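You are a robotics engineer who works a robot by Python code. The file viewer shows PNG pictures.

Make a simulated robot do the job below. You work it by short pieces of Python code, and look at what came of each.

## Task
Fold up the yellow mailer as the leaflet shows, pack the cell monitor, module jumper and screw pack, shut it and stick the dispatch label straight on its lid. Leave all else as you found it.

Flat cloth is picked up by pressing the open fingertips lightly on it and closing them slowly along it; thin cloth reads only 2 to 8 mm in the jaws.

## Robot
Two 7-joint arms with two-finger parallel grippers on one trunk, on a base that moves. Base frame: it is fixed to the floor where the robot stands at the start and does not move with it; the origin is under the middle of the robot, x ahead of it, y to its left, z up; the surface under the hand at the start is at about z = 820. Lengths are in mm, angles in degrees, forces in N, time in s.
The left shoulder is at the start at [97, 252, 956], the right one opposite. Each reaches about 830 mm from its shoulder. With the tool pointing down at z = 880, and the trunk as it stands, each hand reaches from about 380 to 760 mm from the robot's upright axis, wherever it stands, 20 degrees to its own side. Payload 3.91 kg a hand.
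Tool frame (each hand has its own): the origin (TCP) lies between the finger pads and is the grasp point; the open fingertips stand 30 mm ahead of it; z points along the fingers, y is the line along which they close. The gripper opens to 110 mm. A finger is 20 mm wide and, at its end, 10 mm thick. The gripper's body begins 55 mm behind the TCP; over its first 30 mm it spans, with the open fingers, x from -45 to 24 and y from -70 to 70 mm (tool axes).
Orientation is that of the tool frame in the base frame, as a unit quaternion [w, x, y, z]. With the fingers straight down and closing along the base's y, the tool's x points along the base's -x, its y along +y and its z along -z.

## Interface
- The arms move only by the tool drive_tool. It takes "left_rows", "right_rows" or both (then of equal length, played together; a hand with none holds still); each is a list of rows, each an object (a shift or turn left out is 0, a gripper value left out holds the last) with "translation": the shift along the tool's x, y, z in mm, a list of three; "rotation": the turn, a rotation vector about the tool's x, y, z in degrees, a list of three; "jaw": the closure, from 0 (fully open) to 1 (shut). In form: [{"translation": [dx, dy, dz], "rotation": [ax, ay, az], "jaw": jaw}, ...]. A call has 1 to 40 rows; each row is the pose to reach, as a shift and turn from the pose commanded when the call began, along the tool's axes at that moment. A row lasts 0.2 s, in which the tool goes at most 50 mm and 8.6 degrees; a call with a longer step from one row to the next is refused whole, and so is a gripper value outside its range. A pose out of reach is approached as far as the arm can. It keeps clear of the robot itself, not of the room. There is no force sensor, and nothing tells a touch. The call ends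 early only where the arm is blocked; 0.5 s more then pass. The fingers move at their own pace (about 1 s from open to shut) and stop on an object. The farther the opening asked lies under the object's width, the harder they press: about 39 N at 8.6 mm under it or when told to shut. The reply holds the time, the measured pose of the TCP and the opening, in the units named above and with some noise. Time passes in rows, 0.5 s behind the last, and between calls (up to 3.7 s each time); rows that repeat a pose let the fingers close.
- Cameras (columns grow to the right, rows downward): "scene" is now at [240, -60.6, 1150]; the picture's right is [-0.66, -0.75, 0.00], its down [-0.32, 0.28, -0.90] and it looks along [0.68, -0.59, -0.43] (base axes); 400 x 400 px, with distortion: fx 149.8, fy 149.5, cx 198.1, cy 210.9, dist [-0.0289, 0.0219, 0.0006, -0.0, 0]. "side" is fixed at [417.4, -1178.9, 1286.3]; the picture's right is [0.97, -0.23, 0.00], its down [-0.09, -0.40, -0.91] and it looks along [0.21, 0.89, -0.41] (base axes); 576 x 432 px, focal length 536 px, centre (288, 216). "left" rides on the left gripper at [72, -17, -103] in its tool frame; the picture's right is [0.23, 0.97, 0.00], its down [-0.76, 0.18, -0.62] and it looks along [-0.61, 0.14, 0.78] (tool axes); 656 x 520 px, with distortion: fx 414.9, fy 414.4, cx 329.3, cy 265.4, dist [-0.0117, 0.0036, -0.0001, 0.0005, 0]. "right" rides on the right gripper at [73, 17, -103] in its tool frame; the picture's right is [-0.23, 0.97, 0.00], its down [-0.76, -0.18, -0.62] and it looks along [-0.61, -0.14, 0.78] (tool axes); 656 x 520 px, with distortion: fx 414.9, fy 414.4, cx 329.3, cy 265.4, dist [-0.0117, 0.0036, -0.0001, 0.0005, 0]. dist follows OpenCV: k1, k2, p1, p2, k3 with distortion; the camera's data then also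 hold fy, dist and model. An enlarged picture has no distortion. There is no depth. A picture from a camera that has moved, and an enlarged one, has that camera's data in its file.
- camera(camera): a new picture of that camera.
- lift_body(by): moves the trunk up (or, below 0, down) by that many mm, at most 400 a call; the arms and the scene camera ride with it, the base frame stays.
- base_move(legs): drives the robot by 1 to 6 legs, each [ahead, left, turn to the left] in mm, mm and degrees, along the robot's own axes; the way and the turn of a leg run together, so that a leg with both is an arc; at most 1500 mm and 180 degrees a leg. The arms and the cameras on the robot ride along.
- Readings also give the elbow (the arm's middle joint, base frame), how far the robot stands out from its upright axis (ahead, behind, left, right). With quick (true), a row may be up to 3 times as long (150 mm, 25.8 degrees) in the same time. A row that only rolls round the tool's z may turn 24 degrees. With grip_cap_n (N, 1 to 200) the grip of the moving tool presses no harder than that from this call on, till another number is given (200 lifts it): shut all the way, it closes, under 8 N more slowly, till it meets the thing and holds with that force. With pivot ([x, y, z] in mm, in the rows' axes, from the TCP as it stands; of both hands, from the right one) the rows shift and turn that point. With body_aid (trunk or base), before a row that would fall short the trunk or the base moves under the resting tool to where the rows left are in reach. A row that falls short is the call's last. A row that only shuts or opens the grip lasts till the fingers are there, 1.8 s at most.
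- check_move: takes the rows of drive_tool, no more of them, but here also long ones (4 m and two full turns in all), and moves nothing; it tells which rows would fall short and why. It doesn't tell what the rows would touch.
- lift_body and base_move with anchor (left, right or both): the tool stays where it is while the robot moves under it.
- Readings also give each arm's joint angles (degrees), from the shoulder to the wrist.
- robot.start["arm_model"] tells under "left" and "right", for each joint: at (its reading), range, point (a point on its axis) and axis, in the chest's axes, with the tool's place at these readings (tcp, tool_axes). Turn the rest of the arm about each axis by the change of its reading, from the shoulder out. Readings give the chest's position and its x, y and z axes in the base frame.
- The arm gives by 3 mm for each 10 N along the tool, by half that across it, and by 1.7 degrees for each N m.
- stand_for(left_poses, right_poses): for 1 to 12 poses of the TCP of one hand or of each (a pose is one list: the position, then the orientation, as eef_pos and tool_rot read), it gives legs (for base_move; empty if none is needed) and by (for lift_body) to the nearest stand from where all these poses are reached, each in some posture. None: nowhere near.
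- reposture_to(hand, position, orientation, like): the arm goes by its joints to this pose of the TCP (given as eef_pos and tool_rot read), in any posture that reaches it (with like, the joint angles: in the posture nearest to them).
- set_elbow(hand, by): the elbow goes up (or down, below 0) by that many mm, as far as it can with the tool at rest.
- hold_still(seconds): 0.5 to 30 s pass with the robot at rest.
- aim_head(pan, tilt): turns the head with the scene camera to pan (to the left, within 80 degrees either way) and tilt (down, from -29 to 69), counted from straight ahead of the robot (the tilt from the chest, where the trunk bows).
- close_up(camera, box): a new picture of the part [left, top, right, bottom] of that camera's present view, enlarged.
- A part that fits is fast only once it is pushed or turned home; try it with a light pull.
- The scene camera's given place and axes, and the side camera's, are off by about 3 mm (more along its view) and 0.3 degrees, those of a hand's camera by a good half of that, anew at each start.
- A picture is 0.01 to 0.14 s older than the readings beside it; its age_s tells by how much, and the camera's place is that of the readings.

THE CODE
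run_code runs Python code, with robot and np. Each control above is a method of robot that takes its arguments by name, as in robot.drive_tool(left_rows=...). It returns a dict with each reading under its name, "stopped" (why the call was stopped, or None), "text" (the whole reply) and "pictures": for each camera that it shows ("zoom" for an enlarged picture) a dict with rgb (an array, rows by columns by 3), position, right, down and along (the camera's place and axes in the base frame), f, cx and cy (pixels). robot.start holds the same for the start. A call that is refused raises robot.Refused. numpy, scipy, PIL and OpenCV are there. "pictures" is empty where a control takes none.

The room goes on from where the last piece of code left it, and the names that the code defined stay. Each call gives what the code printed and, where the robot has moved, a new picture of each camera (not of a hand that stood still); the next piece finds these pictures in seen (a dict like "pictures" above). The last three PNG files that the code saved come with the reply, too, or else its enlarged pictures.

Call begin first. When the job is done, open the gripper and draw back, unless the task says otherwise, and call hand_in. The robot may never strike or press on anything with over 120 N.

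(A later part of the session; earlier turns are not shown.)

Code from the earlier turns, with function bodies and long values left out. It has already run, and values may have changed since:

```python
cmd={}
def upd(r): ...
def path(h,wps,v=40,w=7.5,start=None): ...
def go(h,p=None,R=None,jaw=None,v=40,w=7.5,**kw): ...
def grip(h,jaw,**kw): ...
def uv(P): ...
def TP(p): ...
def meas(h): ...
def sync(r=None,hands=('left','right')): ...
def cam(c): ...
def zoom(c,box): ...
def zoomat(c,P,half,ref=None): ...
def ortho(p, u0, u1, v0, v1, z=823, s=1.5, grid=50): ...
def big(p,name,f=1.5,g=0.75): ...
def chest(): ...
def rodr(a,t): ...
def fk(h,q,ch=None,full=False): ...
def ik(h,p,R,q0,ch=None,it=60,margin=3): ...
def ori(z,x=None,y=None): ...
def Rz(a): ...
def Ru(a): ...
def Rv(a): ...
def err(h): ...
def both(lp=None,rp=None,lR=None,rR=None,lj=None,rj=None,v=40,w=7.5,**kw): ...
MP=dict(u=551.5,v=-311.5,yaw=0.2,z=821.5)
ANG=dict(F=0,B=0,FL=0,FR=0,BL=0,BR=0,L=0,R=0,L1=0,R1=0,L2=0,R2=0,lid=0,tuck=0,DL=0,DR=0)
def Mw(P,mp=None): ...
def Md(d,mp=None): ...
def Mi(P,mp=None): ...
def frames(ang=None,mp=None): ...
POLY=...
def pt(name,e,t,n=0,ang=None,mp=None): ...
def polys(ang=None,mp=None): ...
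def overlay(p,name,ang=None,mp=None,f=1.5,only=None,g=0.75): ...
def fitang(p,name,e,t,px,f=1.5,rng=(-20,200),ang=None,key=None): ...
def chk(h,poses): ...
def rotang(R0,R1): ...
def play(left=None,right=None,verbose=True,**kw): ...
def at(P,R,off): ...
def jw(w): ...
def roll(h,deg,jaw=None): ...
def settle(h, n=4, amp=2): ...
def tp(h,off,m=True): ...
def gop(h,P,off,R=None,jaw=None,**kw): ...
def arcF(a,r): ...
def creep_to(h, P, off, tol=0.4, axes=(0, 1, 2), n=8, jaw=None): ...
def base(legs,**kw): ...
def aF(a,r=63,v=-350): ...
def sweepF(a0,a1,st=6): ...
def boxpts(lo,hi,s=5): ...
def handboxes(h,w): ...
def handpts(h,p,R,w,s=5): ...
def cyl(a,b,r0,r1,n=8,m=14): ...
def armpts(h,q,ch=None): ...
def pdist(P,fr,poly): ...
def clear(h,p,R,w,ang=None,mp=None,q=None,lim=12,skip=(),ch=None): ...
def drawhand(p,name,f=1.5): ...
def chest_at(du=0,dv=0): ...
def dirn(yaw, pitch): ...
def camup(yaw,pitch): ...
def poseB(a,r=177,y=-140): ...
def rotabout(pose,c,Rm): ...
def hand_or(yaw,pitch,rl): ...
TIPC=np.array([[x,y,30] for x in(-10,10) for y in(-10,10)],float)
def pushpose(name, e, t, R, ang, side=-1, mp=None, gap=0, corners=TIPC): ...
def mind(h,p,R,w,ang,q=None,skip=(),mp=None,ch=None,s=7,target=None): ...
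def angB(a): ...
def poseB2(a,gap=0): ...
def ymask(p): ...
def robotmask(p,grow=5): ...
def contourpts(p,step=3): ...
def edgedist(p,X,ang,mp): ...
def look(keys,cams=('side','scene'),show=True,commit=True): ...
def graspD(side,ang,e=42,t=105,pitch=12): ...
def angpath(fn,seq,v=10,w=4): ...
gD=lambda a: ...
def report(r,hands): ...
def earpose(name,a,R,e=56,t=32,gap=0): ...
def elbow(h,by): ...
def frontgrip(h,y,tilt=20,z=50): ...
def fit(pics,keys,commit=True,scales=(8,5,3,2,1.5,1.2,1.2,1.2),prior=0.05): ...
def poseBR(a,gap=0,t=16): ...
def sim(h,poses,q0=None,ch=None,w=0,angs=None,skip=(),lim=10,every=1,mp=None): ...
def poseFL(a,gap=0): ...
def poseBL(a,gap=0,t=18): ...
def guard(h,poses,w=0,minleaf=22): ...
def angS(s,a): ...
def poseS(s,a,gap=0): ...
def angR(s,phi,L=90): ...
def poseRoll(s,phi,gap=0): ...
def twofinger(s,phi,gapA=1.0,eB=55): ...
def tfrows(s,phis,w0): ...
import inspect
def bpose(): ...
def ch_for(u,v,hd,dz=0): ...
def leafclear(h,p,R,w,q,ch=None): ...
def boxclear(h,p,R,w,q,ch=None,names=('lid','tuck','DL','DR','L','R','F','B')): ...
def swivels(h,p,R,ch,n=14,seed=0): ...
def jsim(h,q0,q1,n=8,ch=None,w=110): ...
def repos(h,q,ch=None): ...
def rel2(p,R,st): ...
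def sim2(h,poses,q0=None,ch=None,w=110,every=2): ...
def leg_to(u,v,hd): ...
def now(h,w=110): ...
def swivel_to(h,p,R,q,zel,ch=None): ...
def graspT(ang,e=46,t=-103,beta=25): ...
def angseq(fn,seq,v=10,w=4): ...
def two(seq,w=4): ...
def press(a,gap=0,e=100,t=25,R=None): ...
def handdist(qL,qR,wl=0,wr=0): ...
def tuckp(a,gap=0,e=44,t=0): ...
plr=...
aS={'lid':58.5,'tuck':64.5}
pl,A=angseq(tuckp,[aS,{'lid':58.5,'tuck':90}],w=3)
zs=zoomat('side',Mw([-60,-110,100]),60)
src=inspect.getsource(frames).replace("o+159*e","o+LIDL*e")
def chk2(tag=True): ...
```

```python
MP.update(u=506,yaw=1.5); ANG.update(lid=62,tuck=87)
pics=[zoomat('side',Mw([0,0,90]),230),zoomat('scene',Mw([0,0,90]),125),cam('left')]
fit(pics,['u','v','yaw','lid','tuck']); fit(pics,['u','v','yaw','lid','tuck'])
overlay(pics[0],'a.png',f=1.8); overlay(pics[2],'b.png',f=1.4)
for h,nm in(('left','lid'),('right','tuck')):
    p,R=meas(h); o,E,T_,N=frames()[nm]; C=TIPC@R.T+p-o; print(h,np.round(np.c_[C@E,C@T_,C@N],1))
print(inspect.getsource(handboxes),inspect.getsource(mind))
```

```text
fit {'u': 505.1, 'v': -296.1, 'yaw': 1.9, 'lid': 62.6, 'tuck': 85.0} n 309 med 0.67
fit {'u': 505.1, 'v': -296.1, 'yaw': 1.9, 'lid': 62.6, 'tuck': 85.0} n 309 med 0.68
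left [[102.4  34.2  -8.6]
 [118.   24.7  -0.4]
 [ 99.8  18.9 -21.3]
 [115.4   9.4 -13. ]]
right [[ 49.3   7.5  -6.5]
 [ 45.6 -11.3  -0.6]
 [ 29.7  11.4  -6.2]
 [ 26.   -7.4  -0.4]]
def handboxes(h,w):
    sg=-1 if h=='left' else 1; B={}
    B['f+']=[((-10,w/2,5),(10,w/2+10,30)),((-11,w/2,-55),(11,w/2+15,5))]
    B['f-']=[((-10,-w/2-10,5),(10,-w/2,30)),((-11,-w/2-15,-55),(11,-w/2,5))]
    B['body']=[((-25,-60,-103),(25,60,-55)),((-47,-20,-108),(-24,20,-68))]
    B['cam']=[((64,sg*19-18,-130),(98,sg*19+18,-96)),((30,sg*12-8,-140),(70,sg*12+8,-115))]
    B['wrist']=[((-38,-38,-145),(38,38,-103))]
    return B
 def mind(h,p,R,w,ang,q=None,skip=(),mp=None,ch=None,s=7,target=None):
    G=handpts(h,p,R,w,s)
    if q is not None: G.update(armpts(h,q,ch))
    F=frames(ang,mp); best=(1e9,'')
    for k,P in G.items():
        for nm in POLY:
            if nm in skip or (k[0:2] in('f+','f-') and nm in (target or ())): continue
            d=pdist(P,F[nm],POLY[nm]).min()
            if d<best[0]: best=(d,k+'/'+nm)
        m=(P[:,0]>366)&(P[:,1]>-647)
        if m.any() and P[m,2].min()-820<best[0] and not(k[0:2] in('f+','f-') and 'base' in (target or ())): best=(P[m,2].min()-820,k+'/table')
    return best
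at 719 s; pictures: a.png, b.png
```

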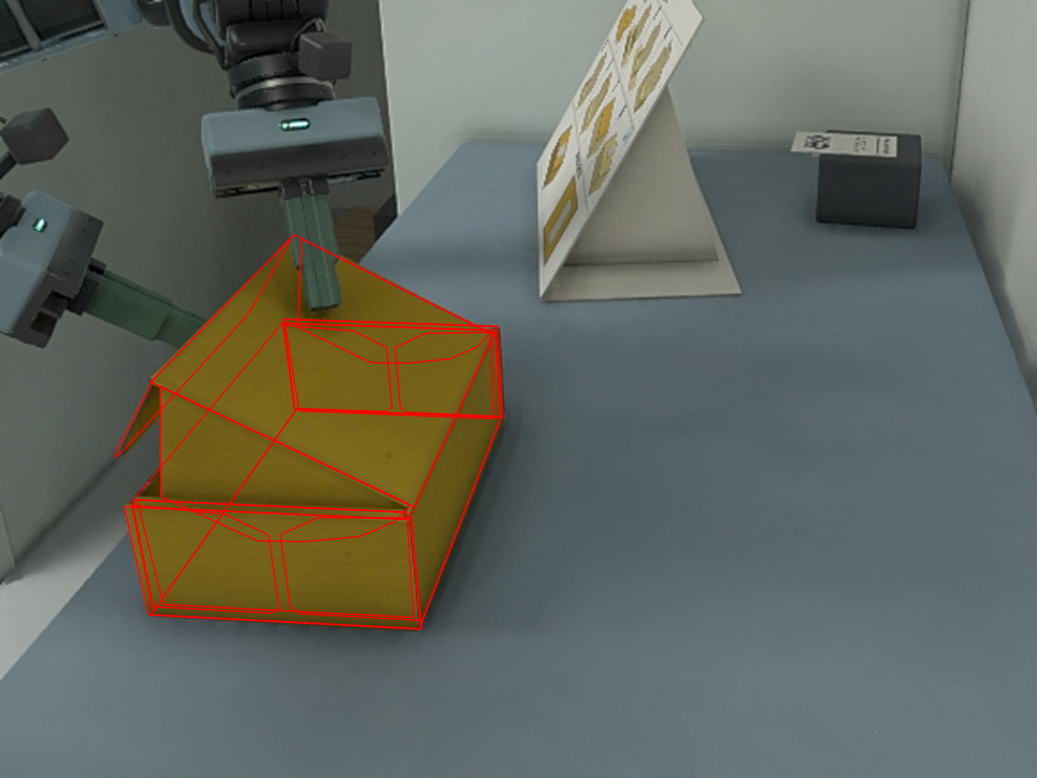

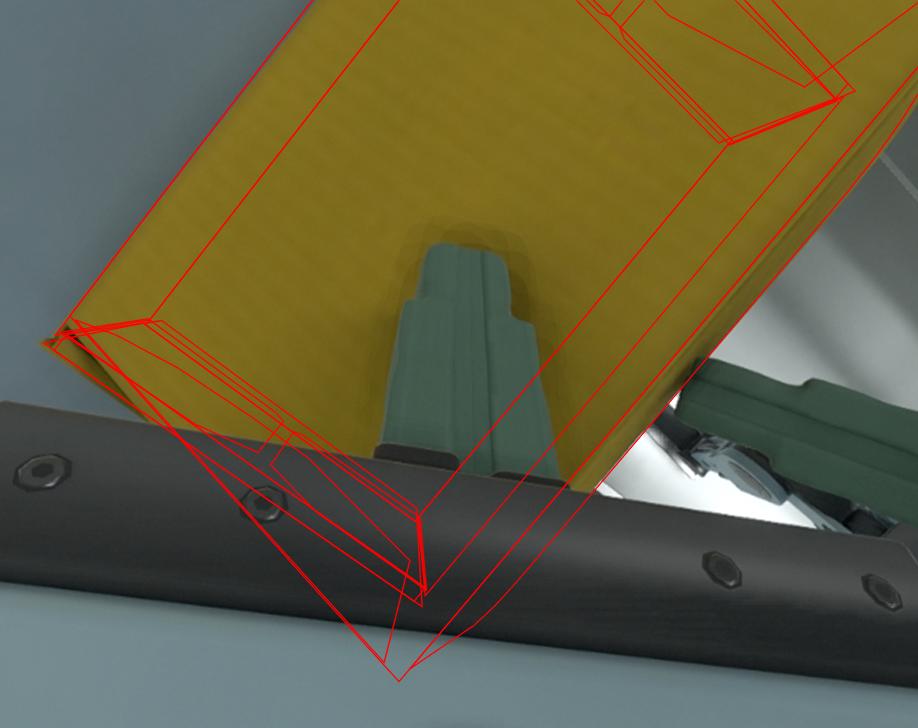

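```python
RB=camup(-72,50)
def stoppose(gap,t=-5,zt=878):
    p=at(Mw([110,t,zt-821.5]),RB,[0,0,30]); X=Md([1,0,0]); F=frames()
    for it in range(6):
        G=handpts('left',p,RB,0,3); P=np.concatenate([G['f+'],G['f-']]); d=min(pdist(P,F[n],POLY[n]).min() for n in('B','lid')); p=p-X*(d-gap)*0.9
    return p
ps=stoppose(12); print(ps,stoppose(0))
pL,RL=cmd['left']
pl=path('left',[(pL+[15,0,30],RL),(ps+[0,0,75],RB),(ps,RB),(stoppose(0),RB)],v=20)
q=sim('left',pl,w=0,every=2,lim=15)
```

```text
[ 618.1 -278.8  901. ] [ 605.7 -279.3  901. ]
0 [ 494. -262.  998.] e0 [143  24 -96  81 -72  64  -3] el [ 256   60 1133] ['f+/lid 14'] (290, 'body')
2 [ 518. -265. 1008.] e0 [141  21 -95  73 -69  66 -10] el [ 262   45 1128] [] (283, 'body')
4 [ 552. -269.  997.] e0 [137  17 -92  62 -67  65 -22] el [ 273   24 1108] [] (257, 'fore')
6 [ 585. -274.  987.] e0 [134  12 -89  48 -64  67 -34] el [ 282  -10 1090] [] (233, 'fore')
8 [ 618. -279.  976.] e0 [131  -2 -85  18 -60  74 -55] el [ 284  -88 1078] [] (211, 'j6')
10 [ 618. -279.  938.] e0 [128   2 -86  25 -61  69 -53] el [ 288  -68 1058] [] (199, 'j6')
12 [ 618. -279.  901.] e0 [124   3 -86  28 -62  66 -53] el [ 289  -61 1038] ['f+/B 12', 'f+/lid 12', 'body/lid 5'] (188, 'j6')
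13 [ 606. -279.  901.] e0 [124   8 -88  39 -63  63 -48] el [ 289  -31 1037] ['f+/B 0', 'f+/lid 0', 'f-/B 14', 'f-/lid 14', 'body/lid -1'] (190, 'fore')
at 719 s; pictures: none, as the robot has not moved
```

```python
RB=camup(-78,68); ps=stoppose(12,zt=884); print(ps)
ch=chest_at(50,0)
pl=path('left',[(ps+[0,0,60],RB),(ps,RB),(stoppose(0,zt=884),RB)],v=20,start=(pL+[65,0,45],RL))
q=sim('left',pl,w=0,every=2,lim=25,ch=ch,angs=[{'lid':58}]*50)
pR,RR=cmd['right']; q=sim('right',[(pR,RR),(pR+[15,0,-30],RR),(pR+[-30,0,0],RR)],w=0,ch=ch,lim=0)
```

```text
[ 615.6 -286.4  911.8]
0 [ 565. -267. 1017.] e0 [143  19 -95  70 -68  70 -13] el [ 313   34 1136] [] 
2 [ 590. -277.  994.] e0 [139  12 -94  56 -66  75 -27] el [ 326   -8 1119] [] 
4 [ 616. -286.  972.] e0 [136   1 -94  34 -65  82 -44] el [ 331  -73 1101] [] 
6 [ 616. -286.  932.] e0 [133   3 -95  39 -66  78 -43] el [ 336  -61 1082] ['f+/B 18', 'f+/lid 18'] 
8 [ 599. -287.  912.] e0 [132   8 -96  50 -68  74 -38] el [ 336  -34 1077] ['f+/B -0', 'f+/lid -0', 'f-/B 10', 'f-/lid 10', 'body/lid 16'] 
0 [ 399. -308.  960.] e0 [ 144   25 -101  133 -135   76   97] el [ 301 -664 1137] ['f+/tuck -1'] 
1 [ 414. -308.  930.] e0 [ 140   24 -104  130 -140   74   98] el [ 308 -663 1116] ['f+/tuck -1', 'f-/tuck -1'] 
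2 [ 369. -308.  960.] e0 [ 145   23 -100  137 -134   81  101] el [ 302 -656 1141] []
at 719 s; pictures: none, as the robot has not moved
```

```python
go('left',pL+[7,0,14],RL,v=3)
pics=chk2()
```

```text
left pos [ 493.5 -263.2  997.6] err [-0.4 -0.9  0.2] ang 0.2 w 0.2 j [143  24 -96  81 -72  64  -3] el [ 256   61 1132]
fit {'u': 508.9, 'v': -295.9, 'yaw': 2.2, 'lid': 62.4, 'tuck': 84.5} n 368 med 0.43
left tip corner e,t,n [121.9  23.1 -12.6]
right tip corner e,t,n [27.8 -6.8 -4. ]
tuck tip [-100.1   -0.    92.1] wall top [-81.1   0.   78. ]
at 720 s; pictures: scene, left, side, a.png, b.png
```

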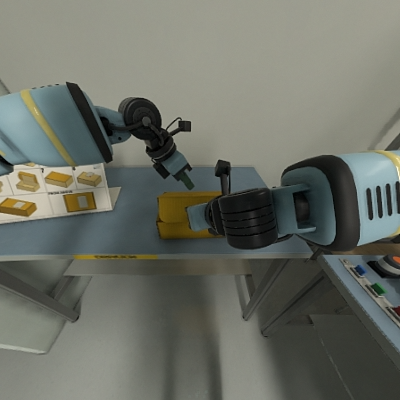

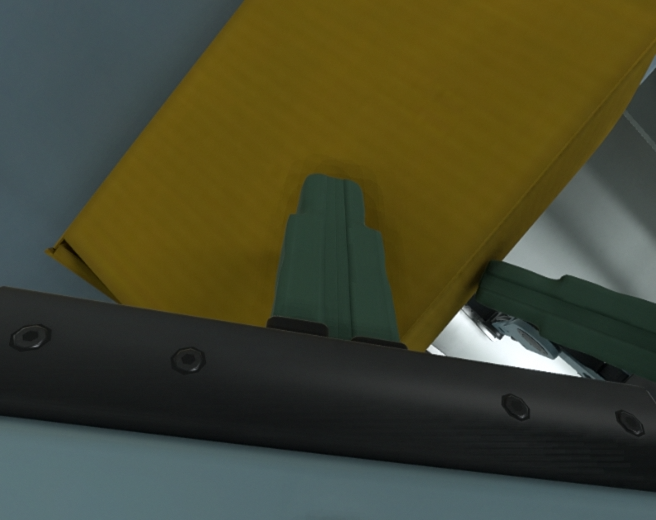

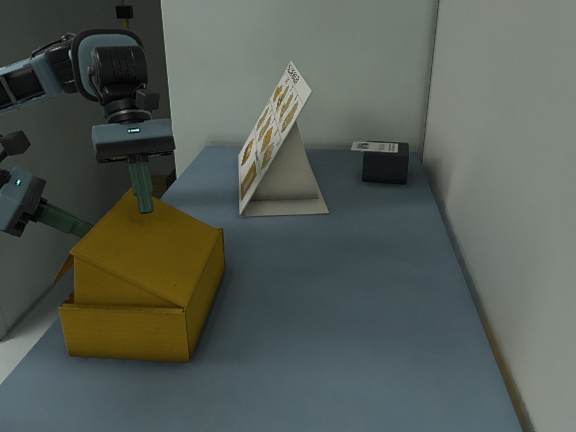

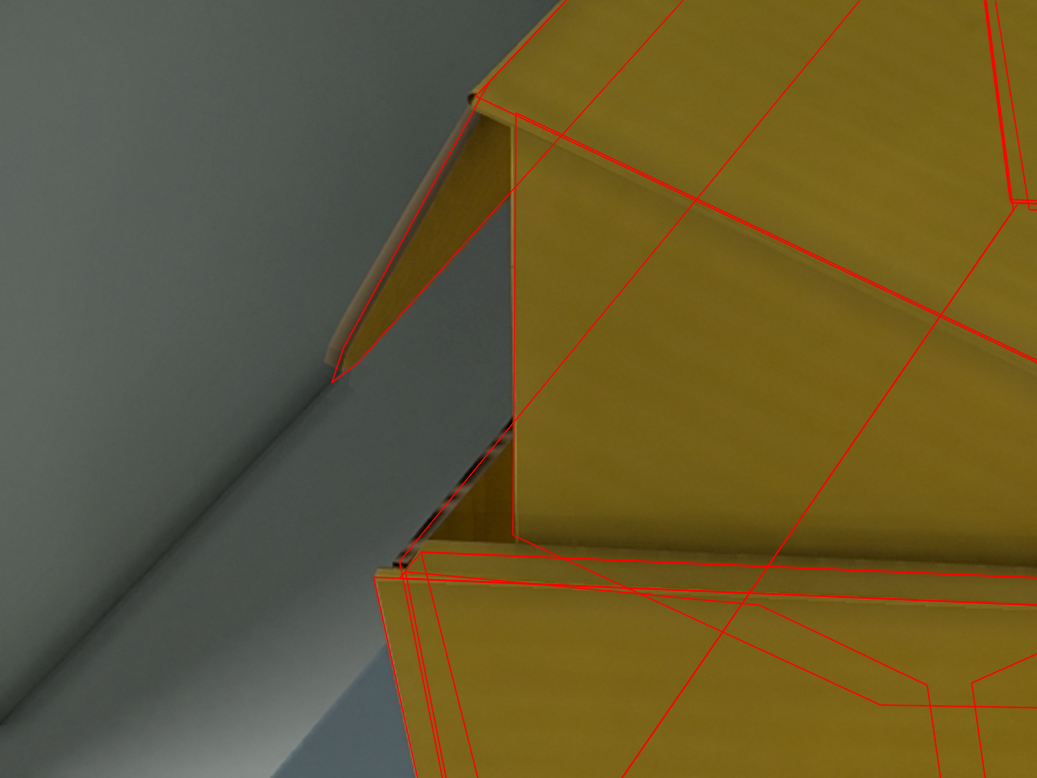

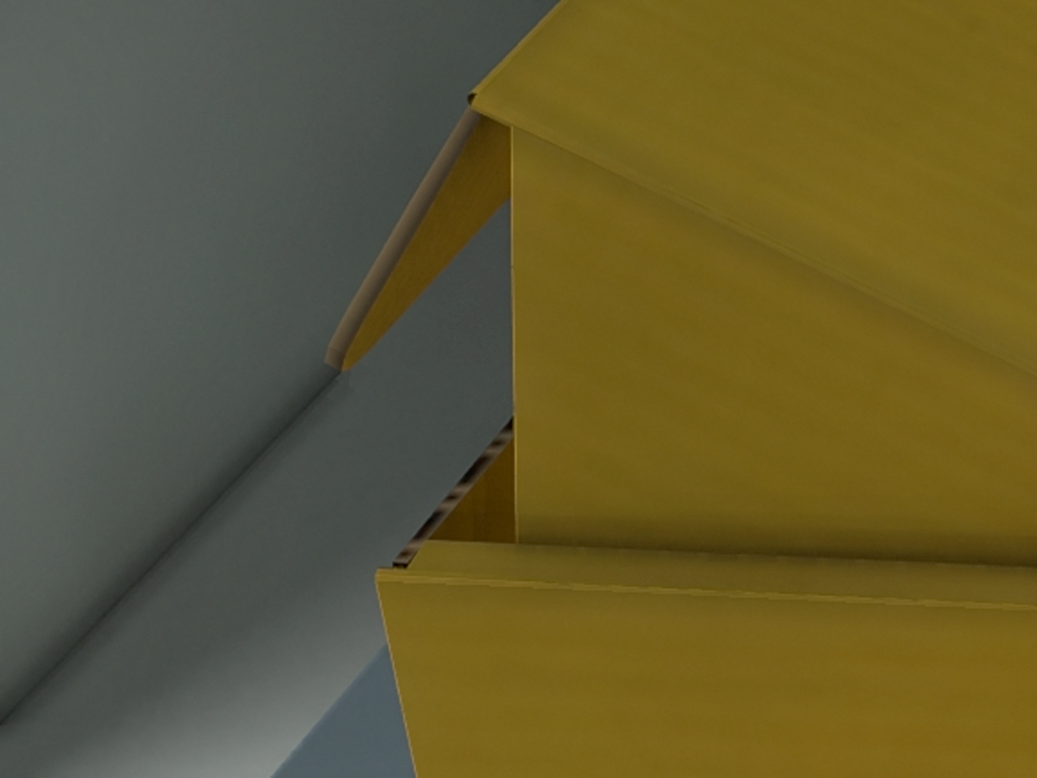

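```python
go('left',pL+[15,0,45],RL,v=15)
before=meas('right'); keep=cmd['right']
r=upd(robot.base_move(legs=[[55,0,0]],anchor='right')); print(r['stopped']); upd(robot.hold_still(seconds=0.7)); 
print(bpose(),'right moved',meas('right')[0]-before[0]); sync()
pics=look(['u','v','yaw','lid','tuck'],cams=('side','scene'),show=False)
ps=stoppose(14,zt=884)
pl=path('left',[(ps+[0,0,60],RB),(ps,RB)],v=20); sim('left',pl,w=0,every=3,lim=12); play(left=pl)
zs=zoomat('side',Mw([81,0,78]),70); overlay(zs,'c.png',f=1.6)
```

```text
left pos [ 501.8 -262.7 1029.5] err [-0.1 -0.4  1.1] ang 0.2 w 0.2 j [144  22 -94  76 -70  68  -6] el [ 258   50 1142]
None
(array([ -73.7, -298.1]), -0.09999999999999787) right moved [-0.1  0.1  0.2]
fit {'u': 512.0, 'v': -295.5, 'yaw': 2.2, 'lid': 62.4, 'tuck': 80.9} n 223 med 0.54
0 [ 569. -268. 1017.] e0 [143  19 -94  70 -68  70 -12] el [ 318   33 1134] [] (254, 'fore')
3 [ 611. -281.  983.] e0 [137   7 -93  45 -66  79 -36] el [ 335  -39 1108] [] (237, 'fore')
6 [ 625. -285.  932.] e0 [132   2 -94  36 -67  79 -45] el [ 340  -67 1080] [] (224, 'fore')
7 [ 625. -285.  912.] e0 [131   3 -95  38 -67  77 -44] el [ 342  -63 1070] [] (216, 'fore')
left pos [ 624.  -285.   911.8] err [-0.6  0.1 -0. ] ang 0.3 w 0.2 j [130   2 -94  38 -68  77 -44] el [ 339  -63 1068]
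at 726 s; pictures: scene, left, side, c.png
```

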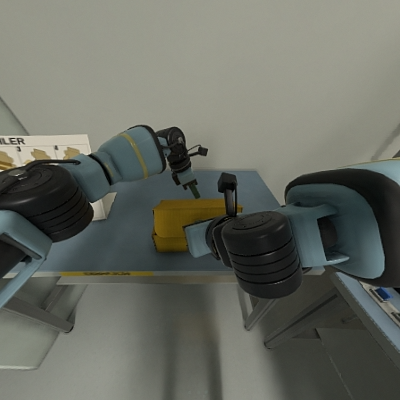

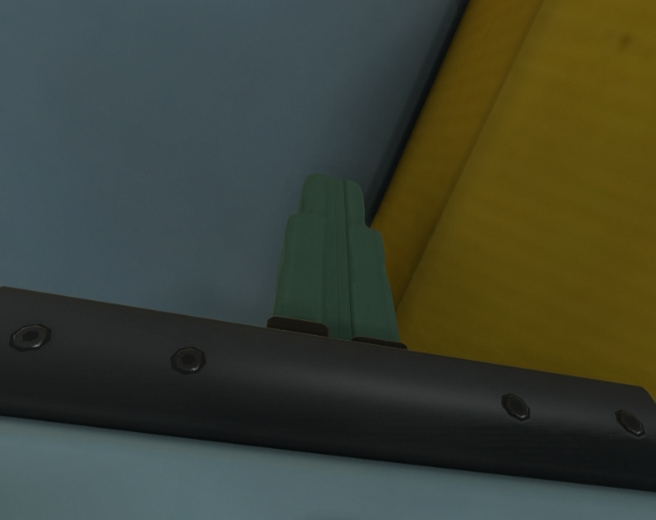

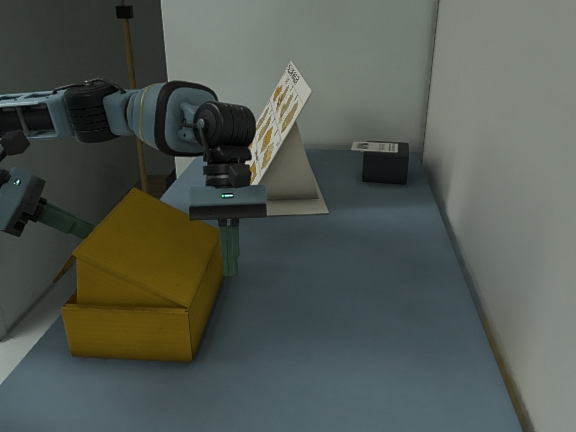

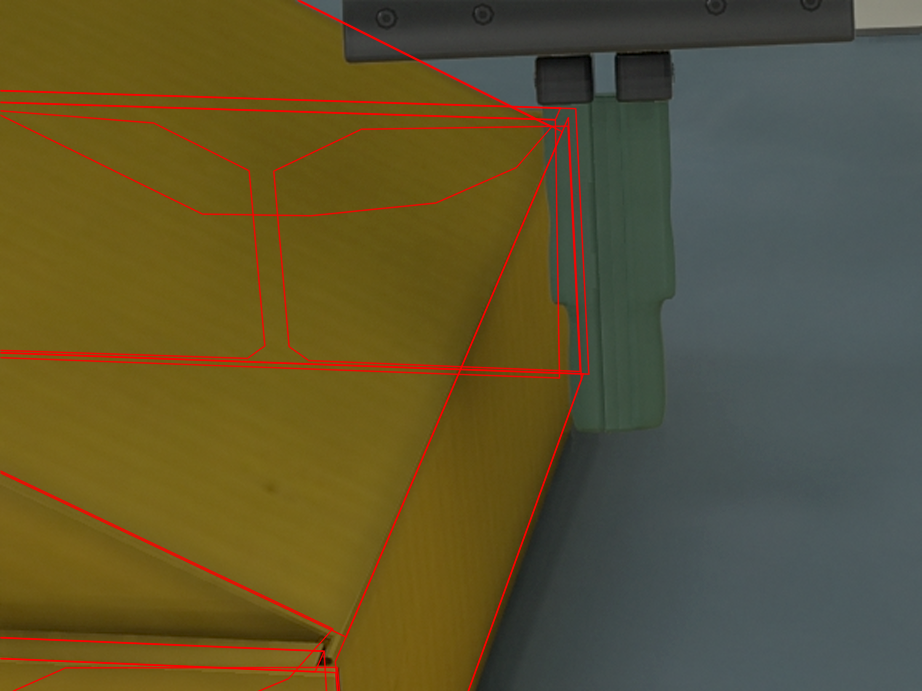

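```python
go('left',stoppose(-2,zt=884),RB,v=4)
go('right',cmd['right'][0]+np.array([9,0,2.]),v=2)
ANG.update(tuck=97,lid=60); MP['u']-=1
pics=chk2()
```

```text
left pos [ 603.1 -283.8  909.8] err [ 0.5  2.1 -2. ] ang 0.3 w 0.2 j [131   8 -94  51 -69  74 -37] el [ 342  -29 1072]
right pos [ 406.7 -307.4  963.5] err [-0.5  0.3 -0.6] ang 0.2 w 0.0 j [ 144   25 -100  132 -134   76   96] el [ 304 -664 1137]
fit {'u': 514.1, 'v': -295.4, 'yaw': 2.2, 'lid': 60.1, 'tuck': 87.8} n 368 med 0.39
left tip corner e,t,n [-8.7  4.5 18.4]
right tip corner e,t,n [30.9 -7.  -2.3]
tuck tip [-95.9   0.   97. ] wall top [-81.1   0.   78. ]
at 729 s; pictures: scene, right, left, side, a.png, b.png
```

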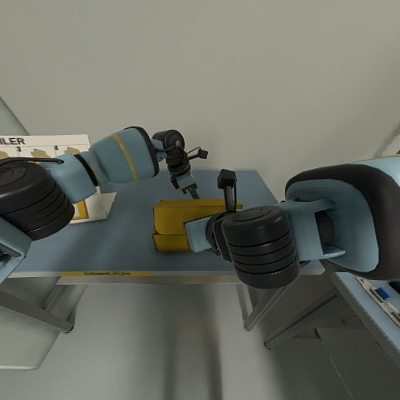

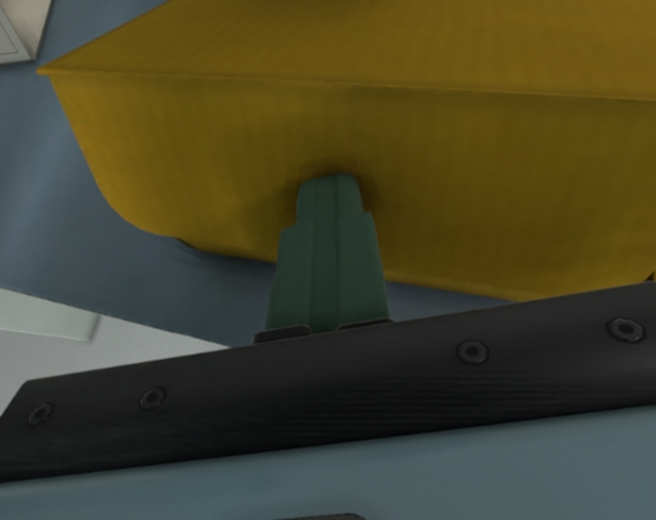

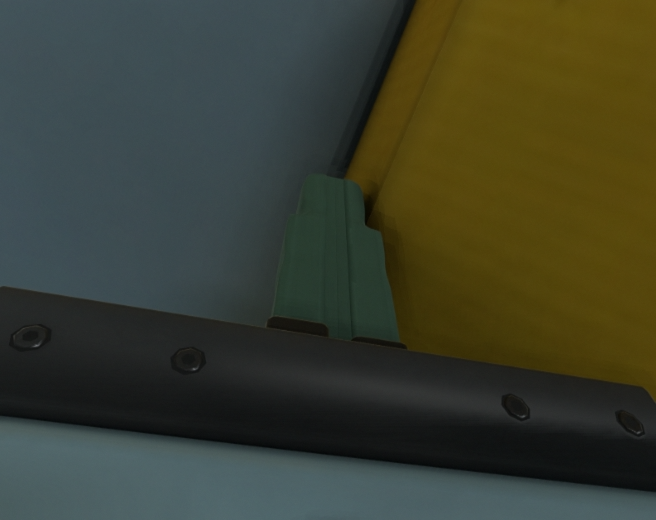

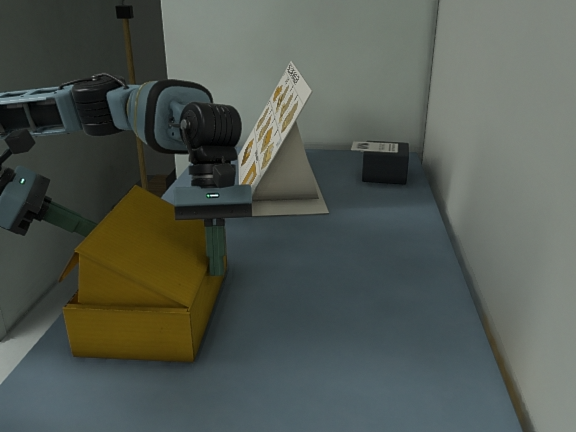

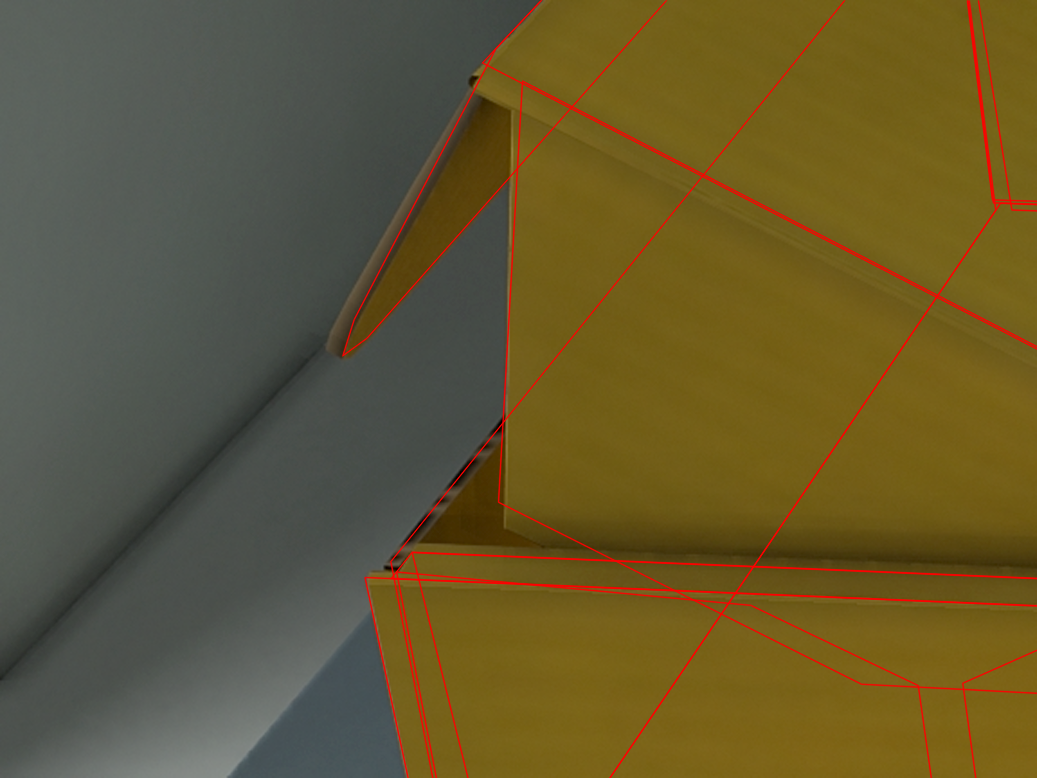

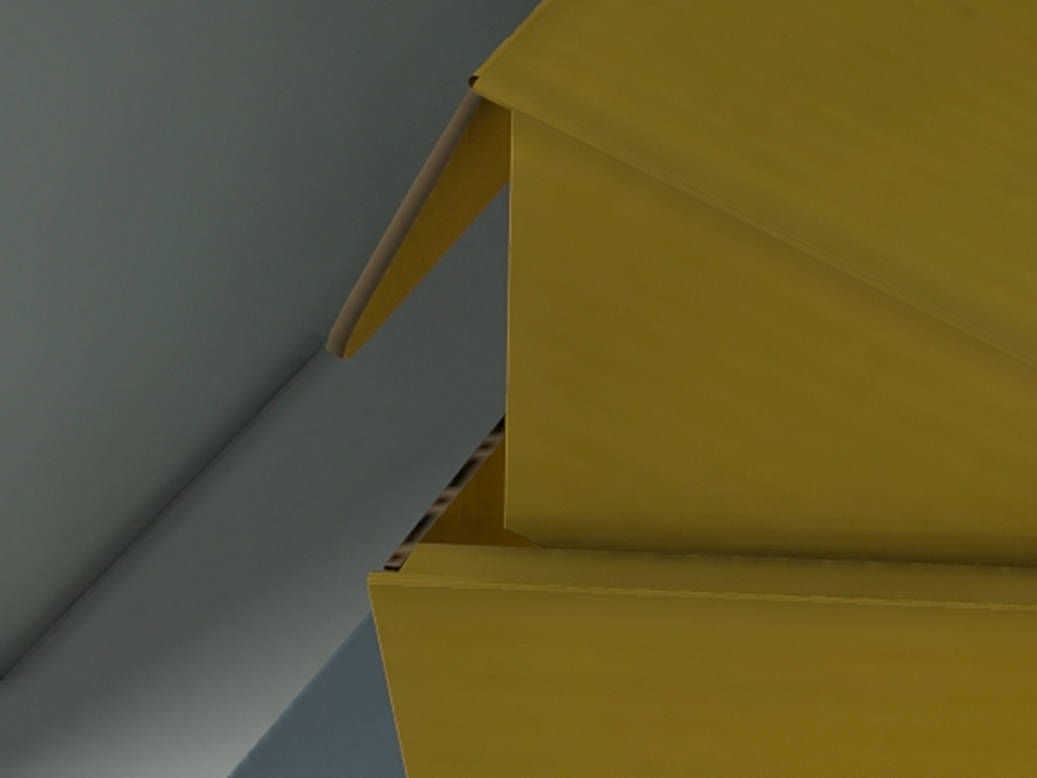

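```python
def chk3():
    pics=[zoomat('side',Mw([0,0,90]),200),zoomat('side',Mw([-60,-110,100]),60),zoomat('side',Mw([70,-110,50]),60),zoomat('scene',Mw([0,0,90]),125)]
    fit(pics,['u','v','yaw','B','lid','tuck']); fit(pics,['u','v','yaw','B','lid','tuck']); overlay(pics[1],'a.png',f=1.6); overlay(pics[2],'b.png',f=1.6)
    p,R=meas('right'); o,E,T_,N=frames()['tuck']; C=TIPC@R.T+p-o; i=np.argmax(C@N); print('right tip corner e,t,n',np.round([C[i]@E,C[i]@T_,C[i]@N],1))
    print('tuck tip',Mi(pt('tuck',72,0)),'wall top',Mi(pt('F',78,0)),'delta',180-ANG['B']-ANG['lid']); return pics
pics=chk3()
```

```text
fit {'u': 515.0, 'v': -296.4, 'yaw': 2.3, 'B': 90.5, 'lid': 59.3, 'tuck': 88.1} n 574 med 0.30
fit {'u': 515.0, 'v': -296.5, 'yaw': 2.3, 'B': 90.5, 'lid': 59.2, 'tuck': 88.2} n 574 med 0.29
right tip corner e,t,n [31.4 -5.8 -2.3]
tuck tip [-96.4   0.   97.3] wall top [-81.1  -0.   78. ] delta 30.30258799318124
at 729 s; pictures: a.png, b.png
```

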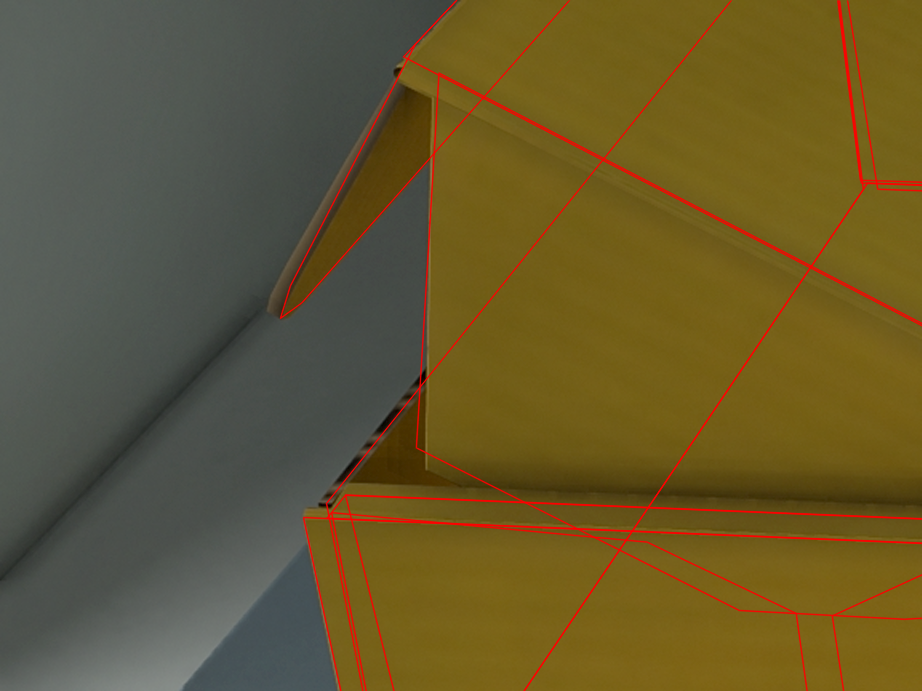

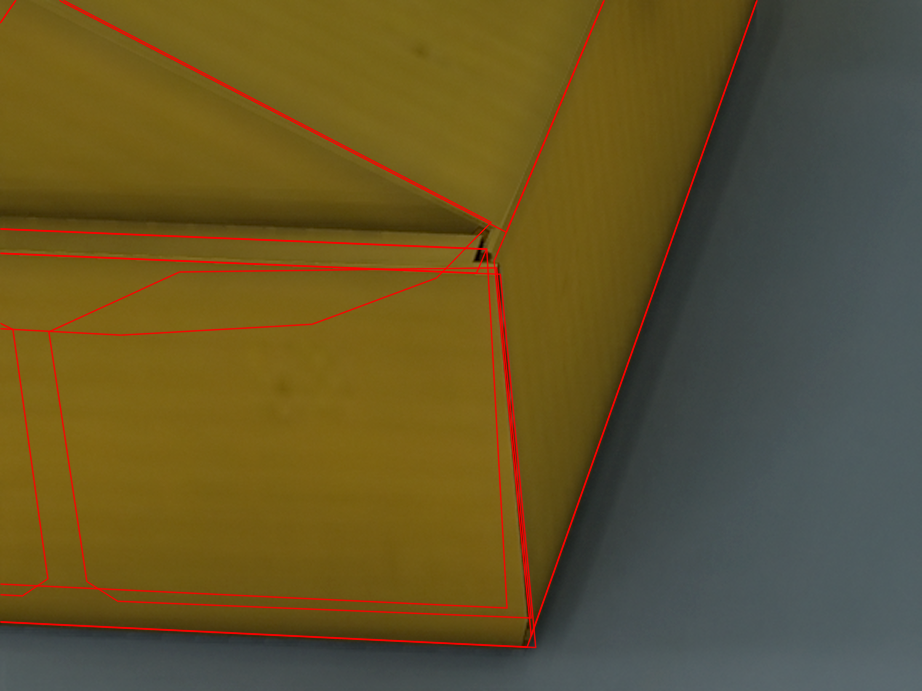

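```python
go('right',cmd['right'][0]+9*dirn(2,22),v=2)
ANG.update(tuck=100)
pics=chk3()
```

```text
right pos [ 413.8 -307.6  961.2] err [-1.7 -0.3  0.5] ang 0.2 w 0.0 j [ 143   25 -100  131 -135   75   96] el [ 308 -667 1129]
fit {'u': 515.5, 'v': -296.5, 'yaw': 2.4, 'B': 90.7, 'lid': 58.7, 'tuck': 100.7} n 537 med 0.31
fit {'u': 515.5, 'v': -296.4, 'yaw': 2.4, 'B': 90.7, 'lid': 58.7, 'tuck': 100.8} n 537 med 0.32
right tip corner e,t,n [30.7 -6.3 -1.8]
tuck tip [-82.4  -0.   91.2] wall top [-81.1   0.   78. ] delta 30.607091574861833
at 730 s; pictures: scene, right, side, a.png, b.png
```

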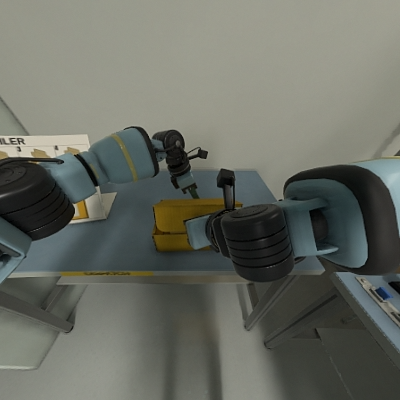

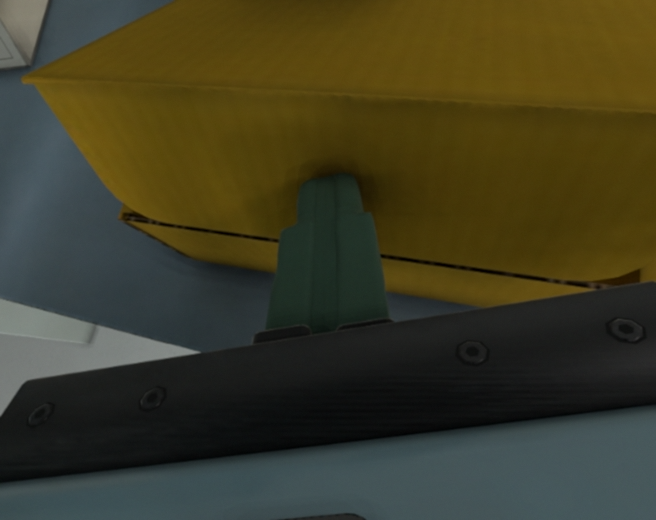

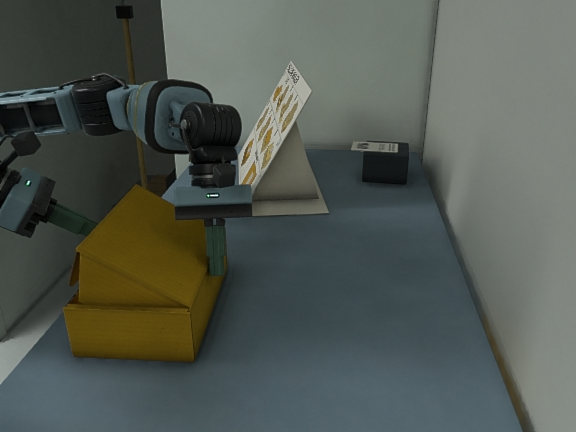

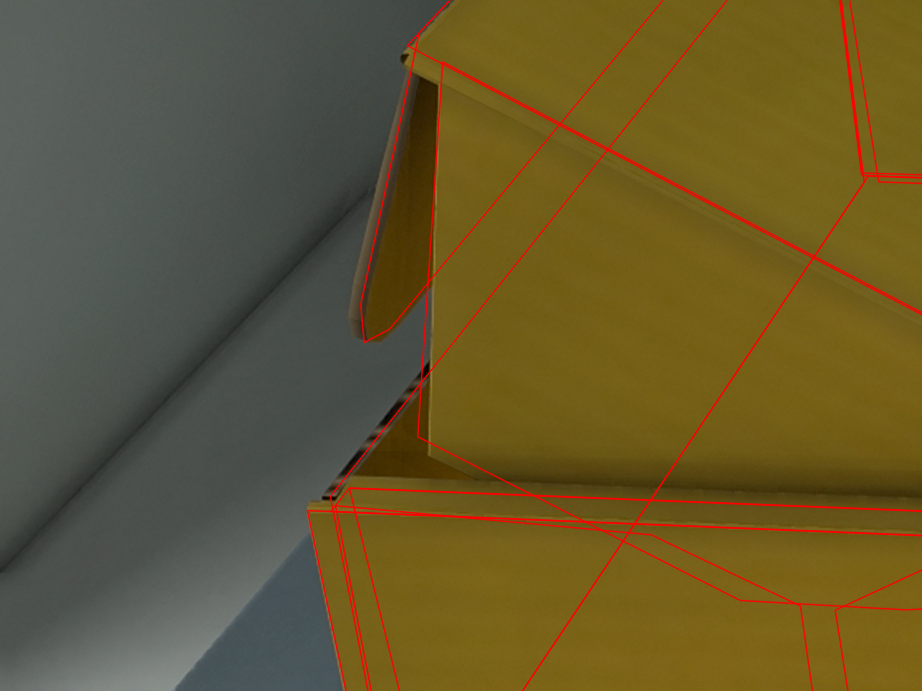

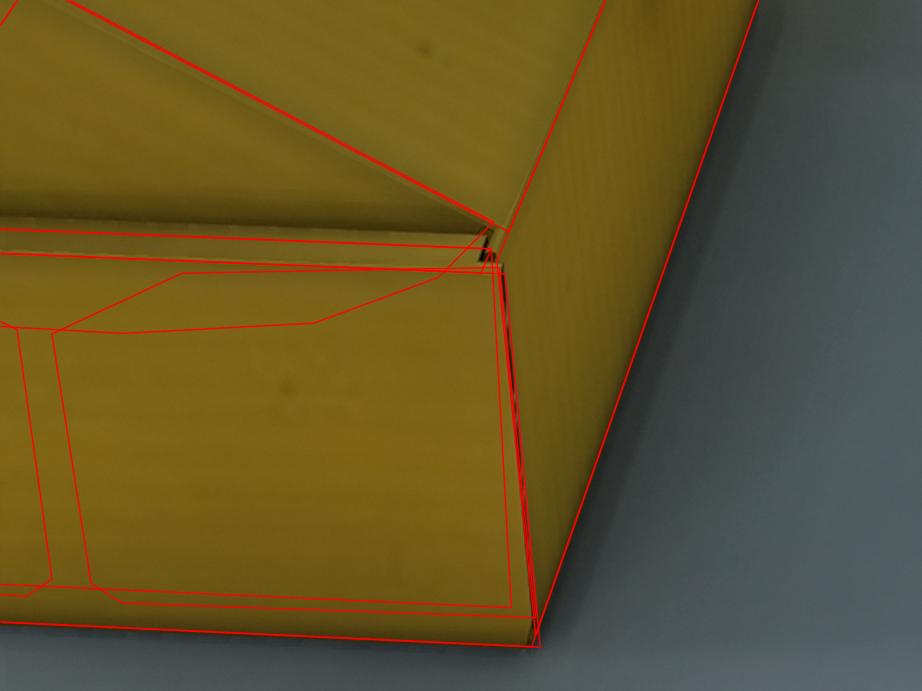

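```python
p,R=cmd['right']
p1=p+3.5*dirn(2,15); p2=p1+np.array([-0.8,0,-2.57])*3
play(right=path('right',[(p1,R),(p2,R)],v=2))
ANG.update(tuck=105,lid=61.5)
pics=chk3()
zr=zoom('right',[60,120,360,358]); big(zr,'c.png',1.4)
```

```text
right pos [ 415.2 -308.4  953.1] err [-1.3 -1.1  1. ] ang 0.2 w 0.0 j [ 142   25 -101  131 -136   75   96] el [ 309 -665 1123]
fit {'u': 516.0, 'v': -296.3, 'yaw': 2.4, 'B': 90.9, 'lid': 61.1, 'tuck': 106.5} n 493 med 0.30
fit {'u': 515.9, 'v': -296.4, 'yaw': 2.4, 'B': 90.9, 'lid': 61.1, 'tuck': 106.6} n 494 med 0.29
right tip corner e,t,n [30.8 -6.9 -1.3]
tuck tip [-76.2   0.   81.9] wall top [-81.1  -0.   78. ] delta 27.979469050733897
at 732 s; pictures: scene, right, side, a.png, b.png, c.png
```

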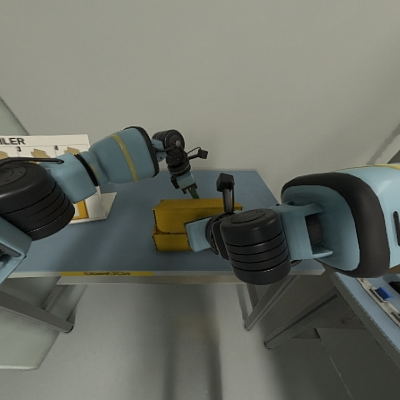

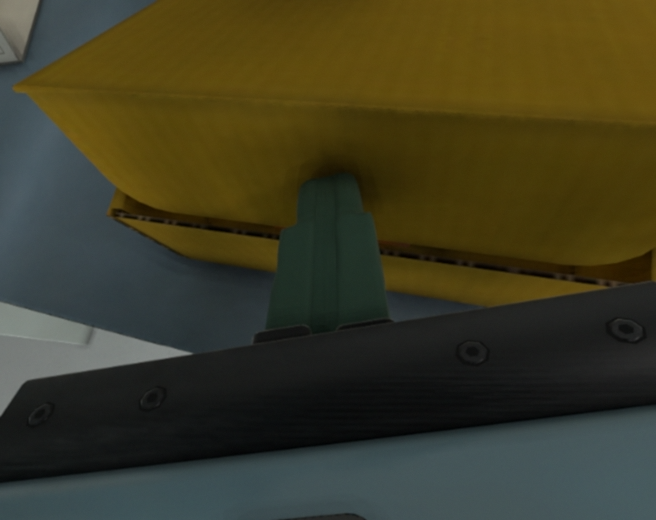

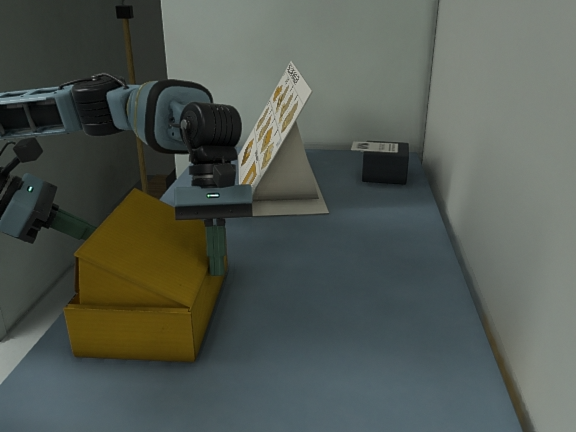

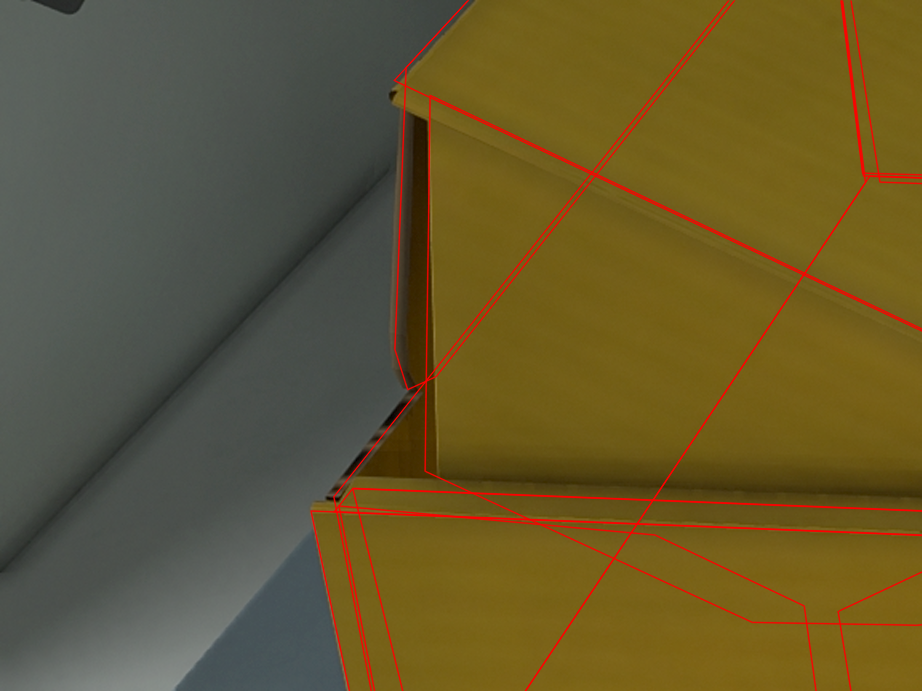

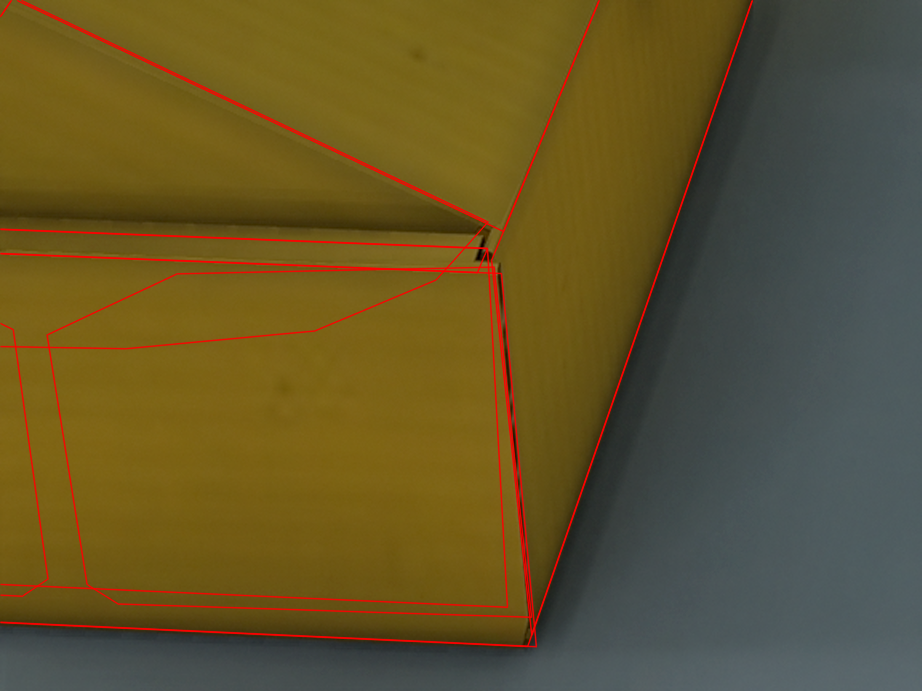

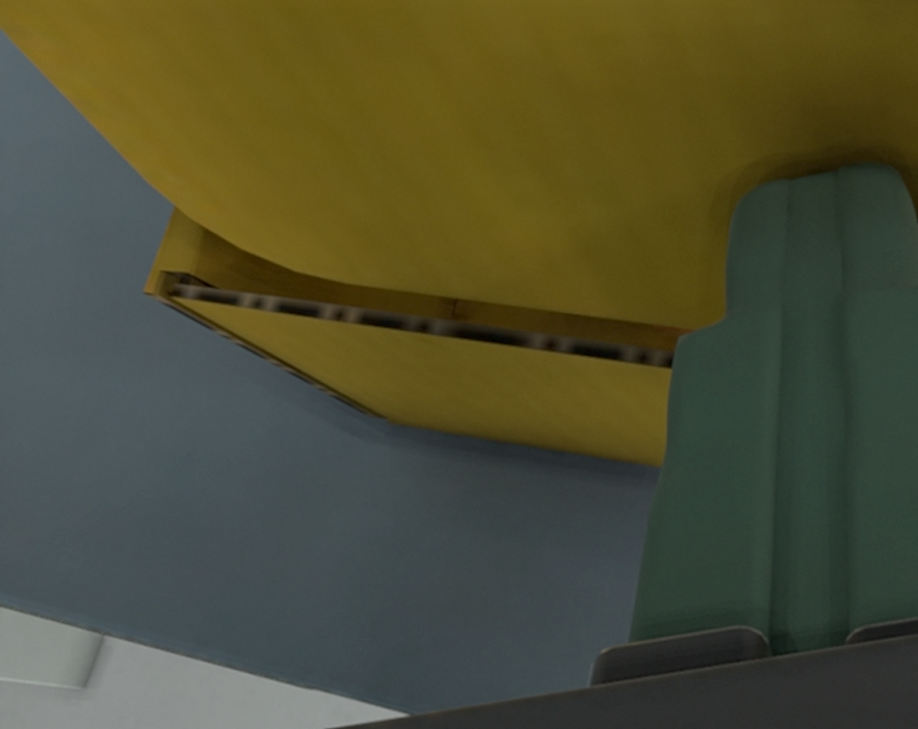

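```python
p,R=cmd['right']; a0={'lid':ANG['lid'],'tuck':ANG['tuck']}
c0=pt('tuck',31,0,0,a0)
A=[{'lid':a0['lid']+d,'tuck':a0['tuck']-max(0,d-3)*0.3} for d in np.arange(1,8.6,0.75)]
play(right=[(p+pt('tuck',31,0,0,a)-c0,R,None) for a in A]); ANG.update(A[-1])
pics=chk3()
zr=zoom('right',[60,120,360,358]); big(zr,'c.png',1.4)
```

```text
right pos [ 409.7 -307.6  930.8] err [-0.8 -0.1  1. ] ang 0.1 w 0.0 j [ 140   24 -104  132 -140   76   99] el [ 314 -661 1116]
fit {'u': 516.0, 'v': -296.4, 'yaw': 2.5, 'B': 91.2, 'lid': 69.8, 'tuck': 107.7} n 488 med 0.34
fit {'u': 515.9, 'v': -296.4, 'yaw': 2.5, 'B': 91.1, 'lid': 69.8, 'tuck': 107.8} n 487 med 0.35
right tip corner e,t,n [29.3 -5.9 -1.8]
tuck tip [-73.8   0.   57.5] wall top [-81.1  -0.   78. ] delta 19.02562434393697
at 734 s; pictures: scene, right, side, a.png, b.png, c.png
```

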